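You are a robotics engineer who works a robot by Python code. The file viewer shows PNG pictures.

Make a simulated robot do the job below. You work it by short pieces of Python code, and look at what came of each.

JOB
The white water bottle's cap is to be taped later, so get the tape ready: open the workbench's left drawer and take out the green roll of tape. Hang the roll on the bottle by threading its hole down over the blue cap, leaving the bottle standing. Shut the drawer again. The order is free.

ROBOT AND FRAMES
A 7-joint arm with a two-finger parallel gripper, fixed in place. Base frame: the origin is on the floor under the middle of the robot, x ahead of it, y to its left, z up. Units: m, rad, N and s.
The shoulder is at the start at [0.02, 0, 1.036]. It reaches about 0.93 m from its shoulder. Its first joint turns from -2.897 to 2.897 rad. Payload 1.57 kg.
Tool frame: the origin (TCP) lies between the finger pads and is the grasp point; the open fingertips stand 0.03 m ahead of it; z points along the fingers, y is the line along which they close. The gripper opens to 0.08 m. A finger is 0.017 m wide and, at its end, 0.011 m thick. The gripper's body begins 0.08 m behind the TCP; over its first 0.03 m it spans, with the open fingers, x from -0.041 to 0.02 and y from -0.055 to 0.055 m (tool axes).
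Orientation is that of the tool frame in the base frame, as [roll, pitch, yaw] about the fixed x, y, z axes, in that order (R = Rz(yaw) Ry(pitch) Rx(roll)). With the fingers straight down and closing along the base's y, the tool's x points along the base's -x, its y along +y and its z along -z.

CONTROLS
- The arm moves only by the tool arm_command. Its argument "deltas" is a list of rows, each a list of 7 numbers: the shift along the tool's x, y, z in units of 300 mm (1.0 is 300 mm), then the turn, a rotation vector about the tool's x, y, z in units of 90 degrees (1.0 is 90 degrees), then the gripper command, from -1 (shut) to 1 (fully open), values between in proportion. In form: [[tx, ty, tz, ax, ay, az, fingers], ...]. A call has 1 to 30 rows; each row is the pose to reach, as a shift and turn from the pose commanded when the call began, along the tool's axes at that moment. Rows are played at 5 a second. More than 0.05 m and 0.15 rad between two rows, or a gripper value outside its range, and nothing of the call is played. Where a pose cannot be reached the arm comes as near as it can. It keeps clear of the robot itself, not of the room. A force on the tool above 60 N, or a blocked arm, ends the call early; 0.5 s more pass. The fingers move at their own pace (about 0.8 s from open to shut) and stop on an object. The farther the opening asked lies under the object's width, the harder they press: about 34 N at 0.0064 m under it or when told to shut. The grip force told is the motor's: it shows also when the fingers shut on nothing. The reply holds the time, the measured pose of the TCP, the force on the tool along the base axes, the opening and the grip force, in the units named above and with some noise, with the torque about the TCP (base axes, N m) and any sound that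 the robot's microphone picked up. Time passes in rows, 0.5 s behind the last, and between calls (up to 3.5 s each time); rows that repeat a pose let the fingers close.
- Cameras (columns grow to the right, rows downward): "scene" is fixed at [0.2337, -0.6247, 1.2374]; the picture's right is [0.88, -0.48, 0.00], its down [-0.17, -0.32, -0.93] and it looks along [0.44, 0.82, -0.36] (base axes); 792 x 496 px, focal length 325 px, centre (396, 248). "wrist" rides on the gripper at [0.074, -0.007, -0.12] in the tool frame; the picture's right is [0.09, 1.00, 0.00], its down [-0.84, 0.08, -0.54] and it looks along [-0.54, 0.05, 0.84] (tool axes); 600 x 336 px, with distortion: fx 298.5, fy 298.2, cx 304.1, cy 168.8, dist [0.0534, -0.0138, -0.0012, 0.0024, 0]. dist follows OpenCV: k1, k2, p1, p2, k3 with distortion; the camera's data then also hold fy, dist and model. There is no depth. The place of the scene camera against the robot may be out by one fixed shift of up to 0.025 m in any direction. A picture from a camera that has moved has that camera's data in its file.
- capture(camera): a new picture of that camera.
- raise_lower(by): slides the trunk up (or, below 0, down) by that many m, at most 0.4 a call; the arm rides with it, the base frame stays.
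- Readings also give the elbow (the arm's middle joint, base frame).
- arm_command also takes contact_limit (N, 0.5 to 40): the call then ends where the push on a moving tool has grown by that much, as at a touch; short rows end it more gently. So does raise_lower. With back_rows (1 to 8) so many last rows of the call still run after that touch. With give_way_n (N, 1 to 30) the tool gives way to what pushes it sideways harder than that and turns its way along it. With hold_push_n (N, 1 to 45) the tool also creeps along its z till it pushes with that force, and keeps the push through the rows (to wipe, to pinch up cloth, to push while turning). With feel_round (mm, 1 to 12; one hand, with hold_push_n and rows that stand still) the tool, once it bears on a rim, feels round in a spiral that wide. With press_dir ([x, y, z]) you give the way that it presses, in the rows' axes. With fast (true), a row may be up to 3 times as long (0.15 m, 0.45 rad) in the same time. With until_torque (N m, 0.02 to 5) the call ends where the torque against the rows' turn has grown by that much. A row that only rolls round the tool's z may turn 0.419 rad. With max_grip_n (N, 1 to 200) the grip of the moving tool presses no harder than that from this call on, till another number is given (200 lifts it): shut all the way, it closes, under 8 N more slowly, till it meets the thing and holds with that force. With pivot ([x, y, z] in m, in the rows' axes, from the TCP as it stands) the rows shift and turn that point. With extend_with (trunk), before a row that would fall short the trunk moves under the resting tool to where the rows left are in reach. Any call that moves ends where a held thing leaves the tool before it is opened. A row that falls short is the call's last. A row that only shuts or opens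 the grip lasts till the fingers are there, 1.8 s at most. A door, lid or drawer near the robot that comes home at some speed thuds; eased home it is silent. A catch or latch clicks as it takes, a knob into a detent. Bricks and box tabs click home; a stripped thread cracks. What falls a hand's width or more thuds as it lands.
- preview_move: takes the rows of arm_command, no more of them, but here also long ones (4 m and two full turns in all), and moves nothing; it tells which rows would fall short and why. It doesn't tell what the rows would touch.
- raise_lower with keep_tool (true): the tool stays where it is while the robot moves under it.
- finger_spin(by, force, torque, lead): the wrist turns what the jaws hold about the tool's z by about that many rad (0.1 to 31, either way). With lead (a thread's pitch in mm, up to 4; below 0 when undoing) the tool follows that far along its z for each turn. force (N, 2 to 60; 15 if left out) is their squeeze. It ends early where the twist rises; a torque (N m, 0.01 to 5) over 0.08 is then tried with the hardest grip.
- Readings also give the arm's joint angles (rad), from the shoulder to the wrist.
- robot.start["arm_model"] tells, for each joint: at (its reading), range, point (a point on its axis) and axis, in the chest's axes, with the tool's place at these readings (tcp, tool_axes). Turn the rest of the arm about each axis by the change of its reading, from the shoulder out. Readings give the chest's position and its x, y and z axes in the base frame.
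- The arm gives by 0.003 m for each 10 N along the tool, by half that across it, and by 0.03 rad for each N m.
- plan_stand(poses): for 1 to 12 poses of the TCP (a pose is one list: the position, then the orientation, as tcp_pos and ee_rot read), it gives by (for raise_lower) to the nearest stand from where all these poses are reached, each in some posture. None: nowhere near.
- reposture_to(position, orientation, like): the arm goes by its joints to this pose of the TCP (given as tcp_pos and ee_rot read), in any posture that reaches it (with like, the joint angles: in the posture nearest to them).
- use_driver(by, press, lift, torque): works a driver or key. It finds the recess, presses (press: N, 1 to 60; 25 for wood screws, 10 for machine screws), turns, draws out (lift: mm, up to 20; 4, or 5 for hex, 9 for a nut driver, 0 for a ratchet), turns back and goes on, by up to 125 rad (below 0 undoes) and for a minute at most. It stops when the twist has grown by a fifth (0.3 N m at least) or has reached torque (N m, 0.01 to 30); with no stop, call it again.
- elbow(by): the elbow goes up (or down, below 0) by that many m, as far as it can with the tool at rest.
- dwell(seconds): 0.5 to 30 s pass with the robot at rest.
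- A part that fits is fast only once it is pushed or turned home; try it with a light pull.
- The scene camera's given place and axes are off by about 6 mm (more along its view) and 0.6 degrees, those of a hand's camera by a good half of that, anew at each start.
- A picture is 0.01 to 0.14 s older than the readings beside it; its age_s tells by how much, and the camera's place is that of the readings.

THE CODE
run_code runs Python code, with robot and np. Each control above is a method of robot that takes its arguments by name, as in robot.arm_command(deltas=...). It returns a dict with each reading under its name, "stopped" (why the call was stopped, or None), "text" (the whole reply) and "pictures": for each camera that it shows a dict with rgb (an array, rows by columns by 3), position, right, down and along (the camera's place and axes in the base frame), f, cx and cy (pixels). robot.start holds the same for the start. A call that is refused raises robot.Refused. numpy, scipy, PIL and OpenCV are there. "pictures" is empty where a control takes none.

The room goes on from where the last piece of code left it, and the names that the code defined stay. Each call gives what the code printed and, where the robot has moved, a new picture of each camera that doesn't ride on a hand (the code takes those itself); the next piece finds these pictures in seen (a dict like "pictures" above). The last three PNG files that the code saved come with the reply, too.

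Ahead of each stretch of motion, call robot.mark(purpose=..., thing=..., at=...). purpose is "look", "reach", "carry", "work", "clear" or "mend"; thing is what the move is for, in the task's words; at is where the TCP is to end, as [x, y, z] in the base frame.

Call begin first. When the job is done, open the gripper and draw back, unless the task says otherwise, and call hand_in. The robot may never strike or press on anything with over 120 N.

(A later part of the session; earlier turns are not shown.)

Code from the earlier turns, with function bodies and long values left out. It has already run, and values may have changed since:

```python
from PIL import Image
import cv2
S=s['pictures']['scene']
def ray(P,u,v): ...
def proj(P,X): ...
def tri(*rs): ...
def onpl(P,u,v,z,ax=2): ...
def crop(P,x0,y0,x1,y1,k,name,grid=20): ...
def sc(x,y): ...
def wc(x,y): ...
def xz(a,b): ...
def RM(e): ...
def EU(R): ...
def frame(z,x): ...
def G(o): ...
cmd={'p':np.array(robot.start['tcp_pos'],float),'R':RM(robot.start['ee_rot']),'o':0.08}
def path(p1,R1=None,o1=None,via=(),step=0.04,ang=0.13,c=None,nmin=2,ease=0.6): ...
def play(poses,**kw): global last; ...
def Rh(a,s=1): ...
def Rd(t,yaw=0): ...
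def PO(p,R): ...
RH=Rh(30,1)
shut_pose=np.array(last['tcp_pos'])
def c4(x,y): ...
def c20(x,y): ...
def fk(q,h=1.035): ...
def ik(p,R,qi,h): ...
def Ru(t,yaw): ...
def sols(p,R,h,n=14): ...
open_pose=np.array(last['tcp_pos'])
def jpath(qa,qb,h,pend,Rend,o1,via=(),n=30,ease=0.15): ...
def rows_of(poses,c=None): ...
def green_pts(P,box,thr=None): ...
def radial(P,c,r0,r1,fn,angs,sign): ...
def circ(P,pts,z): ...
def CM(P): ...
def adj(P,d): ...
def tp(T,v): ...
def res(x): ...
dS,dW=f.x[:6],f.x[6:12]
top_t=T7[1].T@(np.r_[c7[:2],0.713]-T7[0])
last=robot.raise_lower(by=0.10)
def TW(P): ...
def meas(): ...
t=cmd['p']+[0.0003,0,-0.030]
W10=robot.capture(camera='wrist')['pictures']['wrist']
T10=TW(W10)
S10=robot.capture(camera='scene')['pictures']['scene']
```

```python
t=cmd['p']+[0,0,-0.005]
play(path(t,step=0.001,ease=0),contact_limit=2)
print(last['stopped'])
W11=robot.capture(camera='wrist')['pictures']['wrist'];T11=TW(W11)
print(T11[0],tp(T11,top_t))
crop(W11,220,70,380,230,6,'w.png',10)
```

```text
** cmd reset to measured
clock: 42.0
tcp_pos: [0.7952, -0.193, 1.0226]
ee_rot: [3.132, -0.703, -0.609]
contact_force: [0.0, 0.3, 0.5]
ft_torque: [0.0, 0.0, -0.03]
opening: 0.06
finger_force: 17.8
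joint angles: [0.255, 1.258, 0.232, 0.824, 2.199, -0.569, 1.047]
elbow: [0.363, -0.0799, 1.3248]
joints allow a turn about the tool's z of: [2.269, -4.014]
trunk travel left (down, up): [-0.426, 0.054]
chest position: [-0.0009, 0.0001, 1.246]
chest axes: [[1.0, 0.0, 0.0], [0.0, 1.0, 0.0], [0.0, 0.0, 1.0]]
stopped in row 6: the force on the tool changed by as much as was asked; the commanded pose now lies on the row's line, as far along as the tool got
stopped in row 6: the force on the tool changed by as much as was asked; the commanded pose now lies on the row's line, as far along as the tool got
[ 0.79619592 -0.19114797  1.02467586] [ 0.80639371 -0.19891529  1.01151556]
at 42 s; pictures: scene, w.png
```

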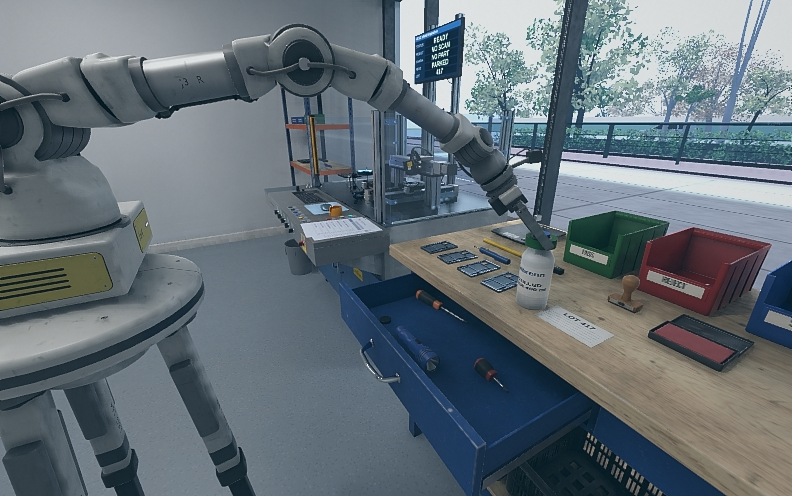

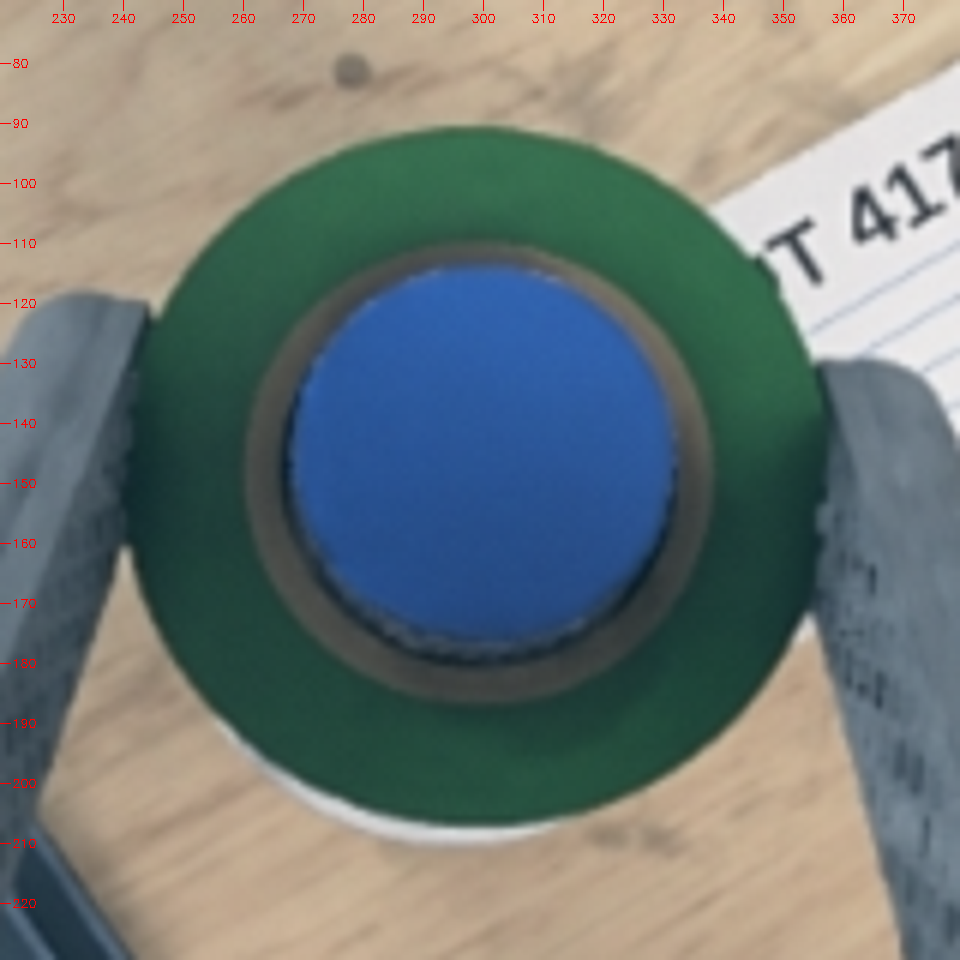

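```python
t=cmd['p']-0.075*cmd['R'][:,2]
robot.mark(purpose='clear',thing='green roll of tape',at=list(map(float,t)))
c=dict(cmd);c['o']=0.08
play([(cmd['p'],cmd['R'],0.08),(cmd['p'],cmd['R'],0.08)]+path(t,c=c,step=0.02,ease=0.9))
W12=robot.capture(camera='wrist')['pictures']['wrist']
crop(W12,0,0,600,336,2,'w.png',50)
S12=robot.capture(camera='scene')['pictures']['scene']
crop(S12,490,200,590,320,9,'sc.png',10)
h=1.246;qn=np.array(last['joint angles'])
ph=open_pose+[-0.032,0,0.0]
qH,e=ik(ph,RH,np.array([0.4,1.6,-0.05,1.8,2.75,1.4,-1.55]),h);print(qH.round(2),e)
ps=jpath(qn,qH,h,ph,RH,0.045,via=[[0.60,-0.13,1.09],[0.40,-0.10,0.98],[0.385,-0.102,0.84]],n=26,ease=0.5)
q=qn
for i,(p,R,o) in enumerate(ps):
    q,e=ik(p,R,q,h)
    tips=np.array([p+R@[a,b*(o/2+0.011),0.03] for a in(-.0085,.0085) for b in (-1,1)])
    print(p.round(3),'tipx',tips[:,0].max().round(3),'tipz',tips[:,2].min().round(3),'wr',(p-0.225*R[:,2]).round(3),q.round(2),round(e,4))
print(robot.preview_move(deltas=rows_of(ps+[(open_pose,RH,.03),(shut_pose,RH,.03)]))['text'])
```

```text
clock: 44.3
tcp_pos: [0.7559, -0.1657, 1.0817]
ee_rot: [3.134, -0.705, -0.61]
contact_force: [0.5, 1.1, 0.0]
ft_torque: [0.01, 0.0, 0.01]
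opening: 0.0798
finger_force: 0.2
joint angles: [0.223, 1.002, 0.176, 1.164, 2.152, -0.52, 1.204]
elbow: [0.3348, -0.0643, 1.4129]
joints allow a turn about the tool's z of: [2.094, -4.189]
trunk travel left (down, up): [-0.426, 0.054]
chest position: [-0.0009, 0.0001, 1.246]
chest axes: [[1.0, 0.0, 0.0], [0.0, 1.0, 0.0], [0.0, 0.0, 1.0]]
[ 0.37  1.68 -0.08  2.    2.79  1.57 -1.69] 2.9744750919455657e-05
turn 2.355009716500802
[ 0.746 -0.163  1.08 ] tipx 0.795 tipz 1.051 wr [ 0.627 -0.083  1.254] [ 0.24  0.97  0.19  1.22  2.14 -0.49  1.18] 0.0
[ 0.734 -0.16   1.08 ] tipx 0.78 tipz 1.05 wr [ 0.614 -0.086  1.256] [ 0.26  0.94  0.2   1.29  2.13 -0.45  1.13] 0.0
[ 0.719 -0.157  1.08 ] tipx 0.763 tipz 1.049 wr [ 0.598 -0.091  1.258] [ 0.29  0.9   0.22  1.37  2.12 -0.41  1.09] 0.0
[ 0.701 -0.153  1.078] tipx 0.742 tipz 1.046 wr [ 0.579 -0.096  1.258] [ 0.33  0.86  0.24  1.46  2.1  -0.36  1.03] 0.0
[ 0.683 -0.15   1.076] tipx 0.72 tipz 1.043 wr [ 0.56  -0.101  1.258] [ 0.36  0.82  0.26  1.54  2.07 -0.31  0.98] 0.0
[ 0.662 -0.145  1.072] tipx 0.695 tipz 1.039 wr [ 0.538 -0.107  1.255] [ 0.4   0.78  0.28  1.64  2.04 -0.24  0.93] 0.0
[ 0.638 -0.141  1.065] tipx 0.667 tipz 1.032 wr [ 0.512 -0.114  1.25 ] [ 0.43  0.74  0.27  1.74  1.99 -0.16  0.89] 0.0
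[ 0.614 -0.136  1.058] tipx 0.638 tipz 1.024 wr [ 0.487 -0.12   1.242] [ 0.41  0.71  0.21  1.83  1.94 -0.04  0.87] 0.0001
[ 0.587 -0.132  1.046] tipx 0.616 tipz 1.013 wr [ 0.457 -0.127  1.231] [0.32 0.68 0.05 1.93 2.01 0.13 0.73] 0.0001
[ 0.56  -0.127  1.034] tipx 0.594 tipz 0.999 wr [ 0.429 -0.134  1.216] [ 0.26  0.67 -0.06  2.02  2.1   0.28  0.55] 0.0001
[ 0.533 -0.122  1.017] tipx 0.571 tipz 0.982 wr [ 0.398 -0.14   1.197] [ 0.23  0.69 -0.14  2.11  2.17  0.43  0.36] 0.0001
[ 0.506 -0.118  0.999] tipx 0.548 tipz 0.963 wr [ 0.368 -0.145  1.174] [ 0.22  0.73 -0.2   2.18  2.23  0.59  0.17] 0.0
[ 0.481 -0.114  0.977] tipx 0.526 tipz 0.94 wr [ 0.338 -0.149  1.147] [ 0.21  0.79 -0.25  2.25  2.29  0.74 -0.03] 0.0
[ 0.459 -0.111  0.953] tipx 0.505 tipz 0.914 wr [ 0.31  -0.151  1.117] [ 0.21  0.88 -0.28  2.29  2.34  0.91 -0.22] 0.0
[ 0.44  -0.108  0.929] tipx 0.488 tipz 0.888 wr [ 0.285 -0.152  1.086] [ 0.22  0.99 -0.3   2.31  2.39  1.06 -0.41] 0.0
[ 0.425 -0.106  0.904] tipx 0.473 tipz 0.861 wr [ 0.264 -0.15   1.055] [ 0.22  1.1  -0.31  2.31  2.44  1.2  -0.57] 0.0
[ 0.414 -0.104  0.88 ] tipx 0.462 tipz 0.836 wr [ 0.247 -0.147  1.025] [ 0.22  1.21 -0.31  2.3   2.49  1.32 -0.71] 0.0
[ 0.406 -0.103  0.858] tipx 0.454 tipz 0.812 wr [ 0.234 -0.143  0.997] [ 0.21  1.31 -0.31  2.27  2.55  1.42 -0.84] 0.0
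[ 0.402 -0.103  0.838] tipx 0.449 tipz 0.791 wr [ 0.225 -0.138  0.972] [ 0.2   1.4  -0.3   2.24  2.61  1.49 -0.94] 0.0
[ 0.399 -0.102  0.819] tipx 0.446 tipz 0.772 wr [ 0.218 -0.132  0.949] [ 0.18  1.48 -0.29  2.2   2.68  1.55 -1.04] 0.0
[ 0.398 -0.102  0.803] tipx 0.444 tipz 0.756 wr [ 0.213 -0.126  0.929] [ 0.16  1.54 -0.28  2.16  2.74  1.59 -1.12] 0.0
[ 0.398 -0.102  0.789] tipx 0.443 tipz 0.742 wr [ 0.21  -0.12   0.911] [ 0.14  1.59 -0.27  2.12  2.8   1.61 -1.19] 0.0
[ 0.399 -0.102  0.777] tipx 0.443 tipz 0.731 wr [ 0.209 -0.115  0.896] [ 0.13  1.64 -0.26  2.08  2.86  1.63 -1.25] 0.0
[ 0.4   -0.102  0.767] tipx 0.444 tipz 0.721 wr [ 0.208 -0.11   0.883] [ 0.18  1.66 -0.22  2.05  2.86  1.62 -1.38] 0.0
[ 0.402 -0.102  0.758] tipx 0.445 tipz 0.713 wr [ 0.208 -0.106  0.872] [ 0.22  1.67 -0.17  2.02  2.86  1.61 -1.49] 0.0
[ 0.403 -0.102  0.752] tipx 0.446 tipz 0.708 wr [ 0.208 -0.102  0.864] [ 0.26  1.69 -0.14  2.    2.86  1.61 -1.58] 0.0
every row is in reach
at 44 s; pictures: scene, w.png, sc.png
```

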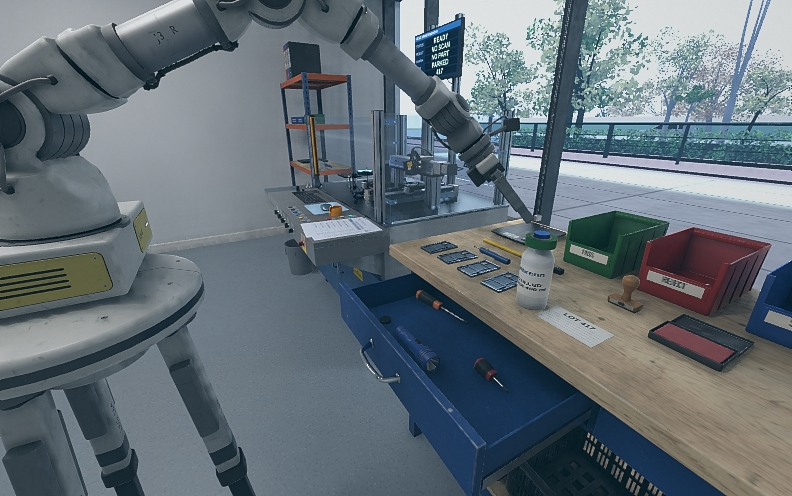

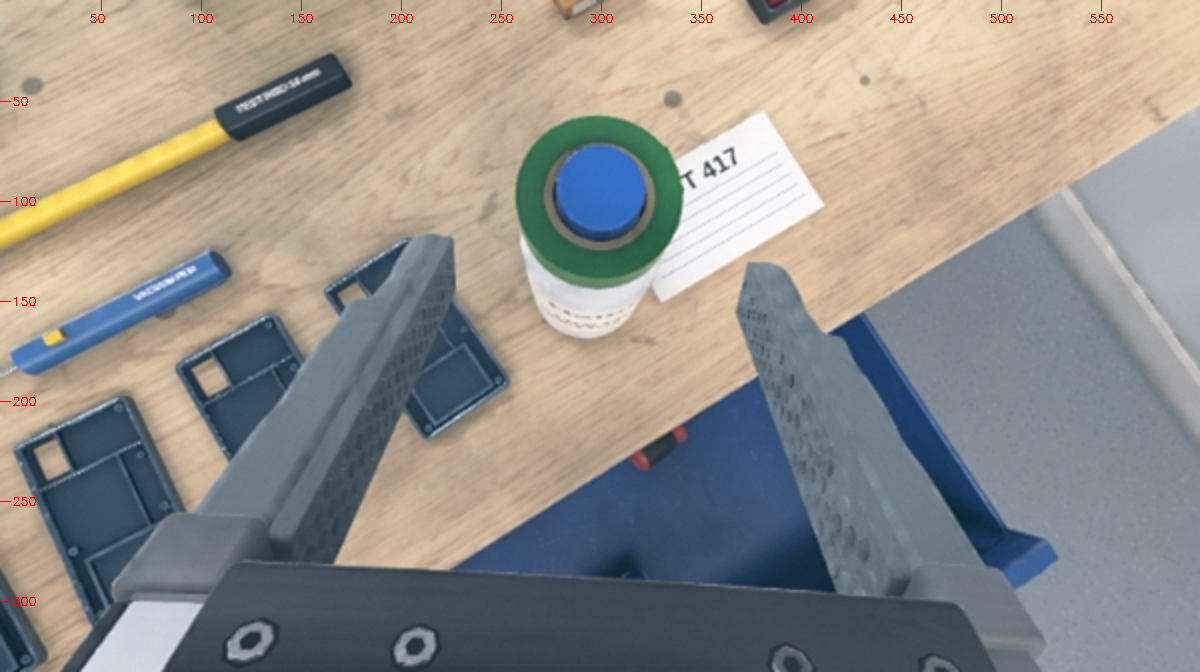

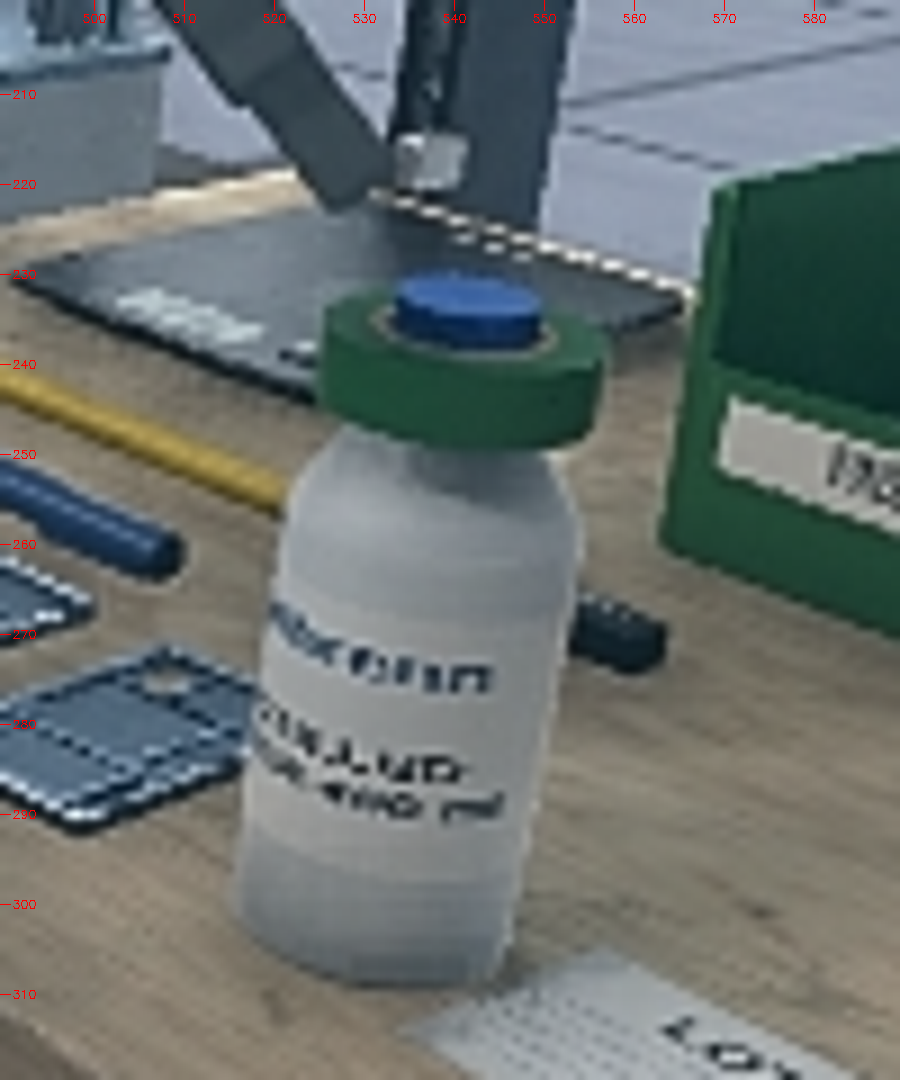

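```python
ph=open_pose-0.033*RH[:,2]
qH,e=ik(ph,RH,np.array([0.4,1.6,-0.05,1.8,2.75,1.4,-1.55]),h)
ps=jpath(qn,qH,h,ph,RH,0.034,via=[[0.60,-0.13,1.09],[0.41,-0.10,0.98],[0.39,-0.102,0.85]],n=25,ease=0.5)
pv=robot.preview_move(deltas=rows_of(ps))['text'];print(pv)
robot.mark(purpose='reach',thing="left drawer's handle",at=list(map(float,open_pose)))
if 'every row' in pv: play(ps)
W13=robot.capture(camera='wrist')['pictures']['wrist']
print(proj(adj(W13,dW),open_pose+0.01*RH[:,2]))
crop(W13,0,0,600,336,2,'w.png',50)
```

```text
turn 2.35669691381698
every row is in reach
clock: 50.0
tcp_pos: [0.4065, -0.1035, 0.769]
ee_rot: [2.097, 0.0, 1.574]
contact_force: [-0.1, -0.1, 0.0]
ft_torque: [-0.02, -0.01, 0.02]
opening: 0.034
finger_force: 0.1
joint angles: [0.279, 1.637, -0.133, 2.042, 2.84, 1.595, -1.599]
elbow: [0.3633, -0.1041, 1.1878]
joints allow a turn about the tool's z of: [2.618, -1.396]
trunk travel left (down, up): [-0.426, 0.054]
chest position: [-0.0009, 0.0001, 1.2461]
chest axes: [[1.0, 0.0, 0.0], [0.0, 1.0, 0.0], [0.0, 0.0, 1.0]]
[[301.01119602 126.52619942]]
at 50 s; pictures: scene, w.png
```

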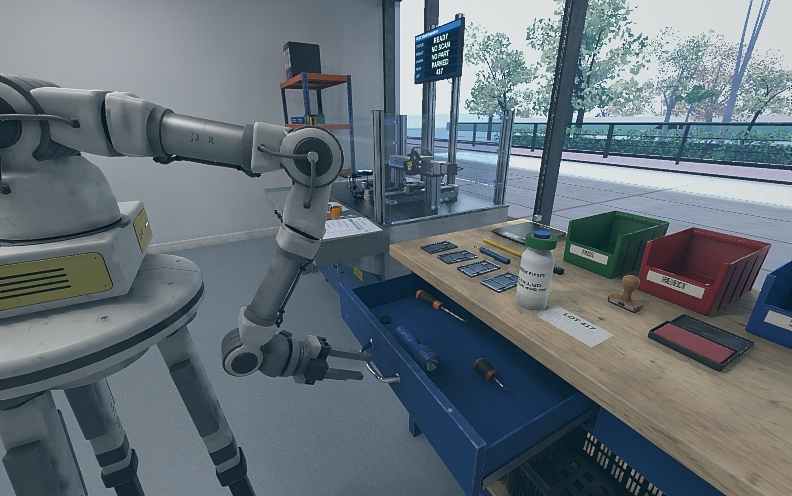

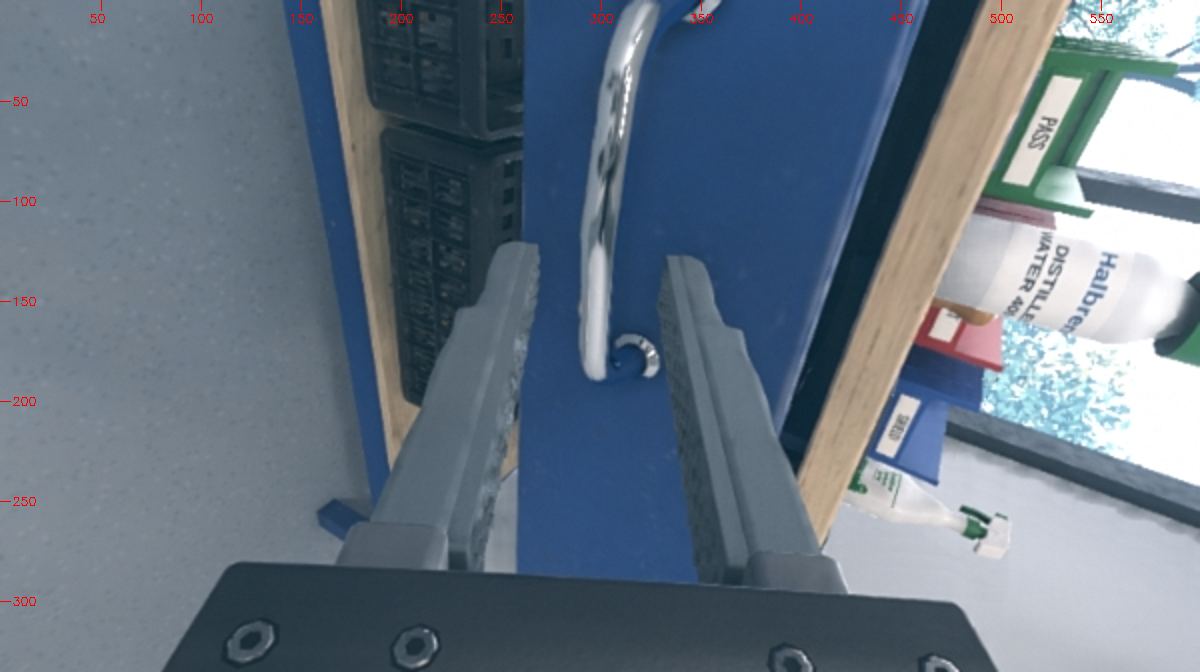

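```python
t=open_pose+[0,0,-0.0005]
play(path(t,step=0.014)+[(t,RH,0.034),(t,RH,0.0)],max_grip_n=60)
if 0.008<last['opening']<0.015:
    t=np.array([shut_pose[0]-0.015,t[1],t[2]])
    robot.mark(purpose='work',thing='left drawer',at=list(map(float,shut_pose)))
    play(path(t,step=0.018,ease=0.85),give_way_n=10)
    if not last['stopped']:
        t=np.array([shut_pose[0]+0.005,cmd['p'][1],cmd['p'][2]])
        play(path(t,step=0.003,ease=0),contact_limit=8)
W14=robot.capture(camera='wrist')['pictures']['wrist']
crop(W14,0,0,600,336,2,'w.png',50)
```

```text
clock: 52.0
tcp_pos: [0.4361, -0.1035, 0.7511]
ee_rot: [2.097, 0.01, 1.579]
contact_force: [-0.6, 0.3, 0.4]
mean force: [-0.01, 0.02, -0.06]
ft_torque: [-0.35, -0.03, 0.17]
opening: 0.0116
finger_force: 33.5
joint angles: [0.375, 1.646, -0.045, 1.932, 2.794, 1.47, -1.698]
elbow: [0.3484, -0.1318, 1.1863]
joints allow a turn about the tool's z of: [2.967, -1.396]
trunk travel left (down, up): [-0.426, 0.054]
chest position: [-0.0003, -0.0002, 1.2472]
chest axes: [[1.0, 0.0, 0.0], [0.0, 1.0, 0.0], [0.0, 0.0, 1.0]]
** cmd reset to measured
clock: 56.7
tcp_pos: [0.6945, -0.104, 0.7519]
ee_rot: [2.098, 0.011, 1.579]
contact_force: [-2.2, -3.7, 2.4]
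ft_torque: [-0.31, 0.06, 0.3]
opening: 0.0115
finger_force: 33.6
joint angles: [0.243, 1.67, 0.04, 1.159, 2.848, 0.733, -1.525]
elbow: [0.3665, -0.084, 1.1752]
joints allow a turn about the tool's z of: [5.76, -1.571]
trunk travel left (down, up): [-0.426, 0.054]
chest position: [-0.0005, -0.0003, 1.2472]
chest axes: [[1.0, 0.0, 0.0002], [0.0, 1.0, 0.0001], [-0.0002, -0.0001, 1.0]]
** cmd reset to measured
clock: 58.9
tcp_pos: [0.71, -0.1052, 0.7521]
ee_rot: [2.097, 0.017, 1.582]
contact_force: [-2.2, -3.4, 3.0]
ft_torque: [-0.18, 0.0, 0.14]
opening: 0.0115
finger_force: 34.3
joint angles: [0.234, 1.695, 0.04, 1.08, 2.841, 0.681, -1.51]
elbow: [0.3657, -0.0825, 1.1684]
joints allow a turn about the tool's z of: [5.76, -1.571]
trunk travel left (down, up): [-0.427, 0.053]
chest position: [-0.0006, -0.0003, 1.2472]
chest axes: [[1.0, 0.0, 0.0003], [0.0, 1.0, 0.0001], [-0.0003, -0.0001, 1.0]]
heard: click
stopped in row 7: the force on the tool changed by as much as was asked; the commanded pose now lies on the row's line, as far along as the tool got
at 59 s; pictures: scene, w.png
```

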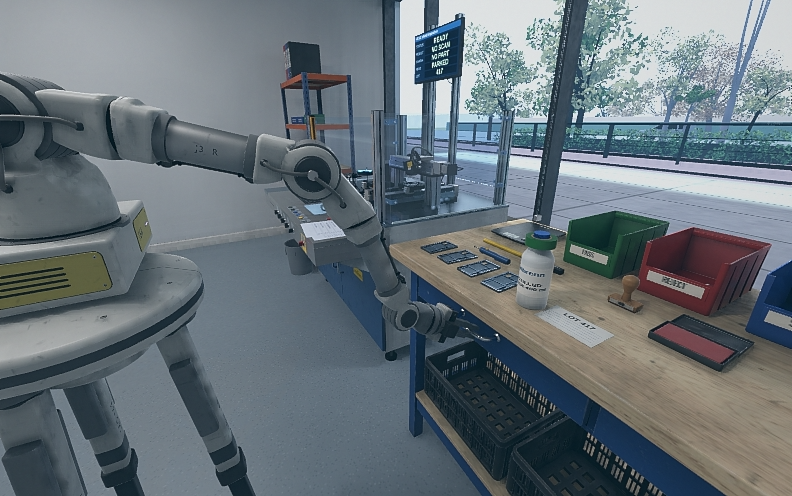

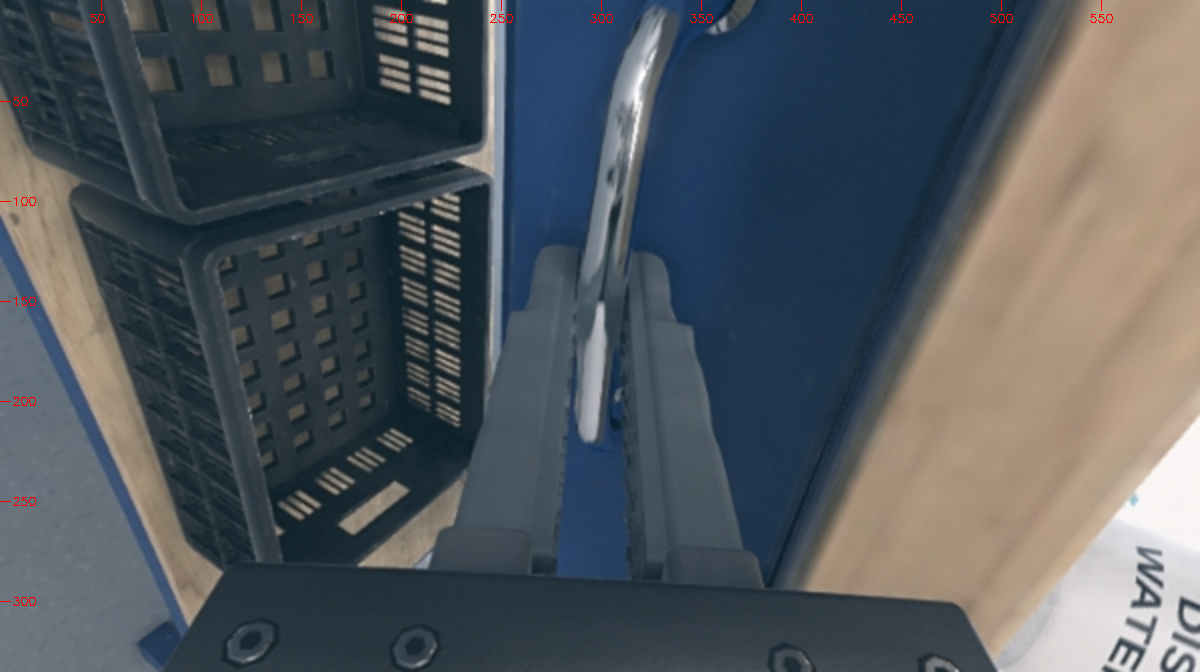

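```python
t=cmd['p']-0.17*RH[:,2]
robot.mark(purpose='clear',thing="left drawer's handle",at=list(map(float,t)))
p0=cmd['p'].copy()
ps=[(p0,cmd['R'],0.03),(p0,cmd['R'],0.03)]+[(p,R,float(np.interp(np.linalg.norm(p-p0),[0.08,0.16],[0.03,0.08]))) for p,R,o in path(t,step=0.028,ease=0.9)]
play(ps)
SF=robot.capture(camera='scene')['pictures']['scene']
WF=robot.capture(camera='wrist')['pictures']['wrist']
crop(WF,0,0,600,336,2,'w.png',50)
Image.fromarray(np.vstack([S['rgb'][200:440,380:792],SF['rgb'][200:440,380:792]])).resize((1236,1440),Image.LANCZOS).save('cmp.png')
g_=lambda P:cv2.cvtColor(P['rgb'][305:347,450:505],cv2.COLOR_RGB2GRAY).astype(np.float32)
print(cv2.phaseCorrelate(g_(S),g_(SF)),cv2.phaseCorrelate(g_(S),g_(S)))
```

```text
clock: 62.1
tcp_pos: [0.5646, -0.1037, 0.8359]
ee_rot: [2.099, 0.003, 1.569]
contact_force: [0.0, 0.1, 0.6]
ft_torque: [-0.02, -0.03, 0.02]
opening: 0.0799
finger_force: 0.1
joint angles: [0.328, 1.358, 0.042, 1.866, 2.859, 1.108, -1.646]
elbow: [0.3584, -0.1152, 1.2931]
joints allow a turn about the tool's z of: [5.934, -1.396]
trunk travel left (down, up): [-0.427, 0.053]
chest position: [-0.0, -0.0002, 1.2485]
chest axes: [[1.0, 0.0, 0.0], [0.0, 1.0, 0.0], [0.0, 0.0, 1.0]]
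((0.04728025050150819, 0.5023662100910506), 0.9810419531221743) ((0.0, 0.5), 1.0)
at 62 s; pictures: scene, w.png, cmp.png
```

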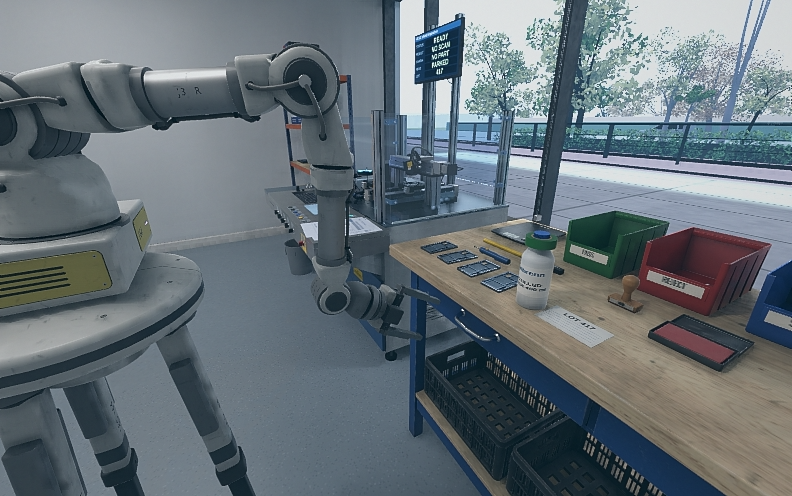

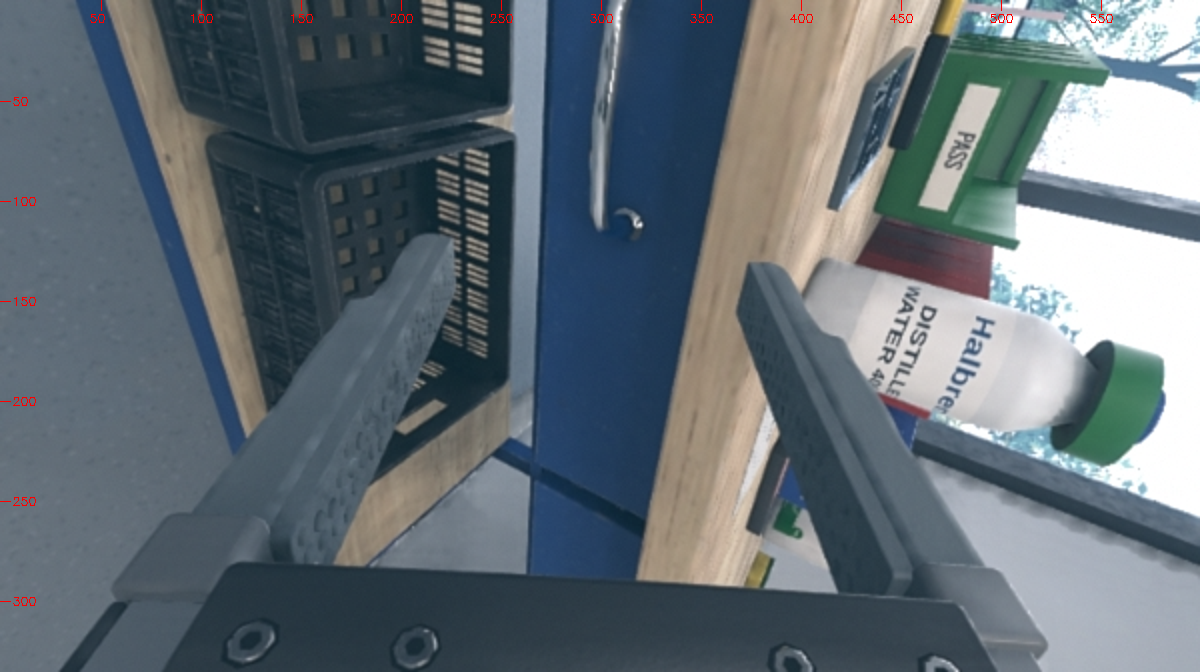

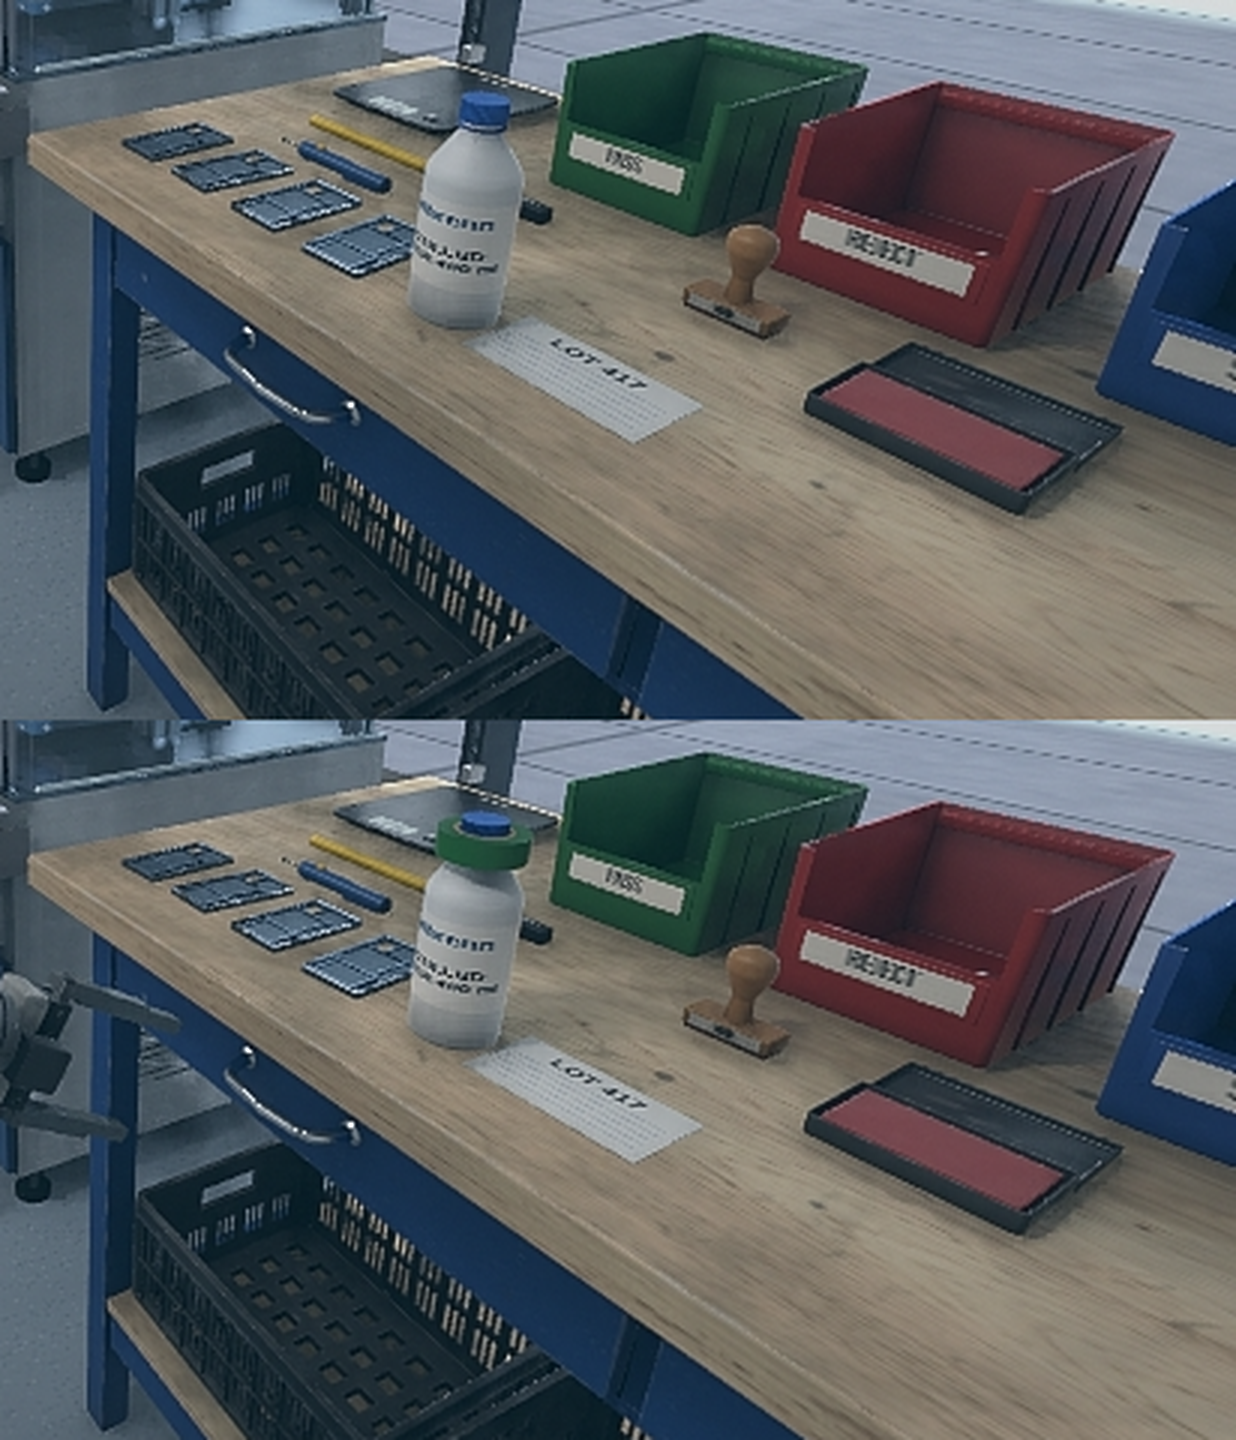

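Request:
hand_in()

```text
Handed in.
```

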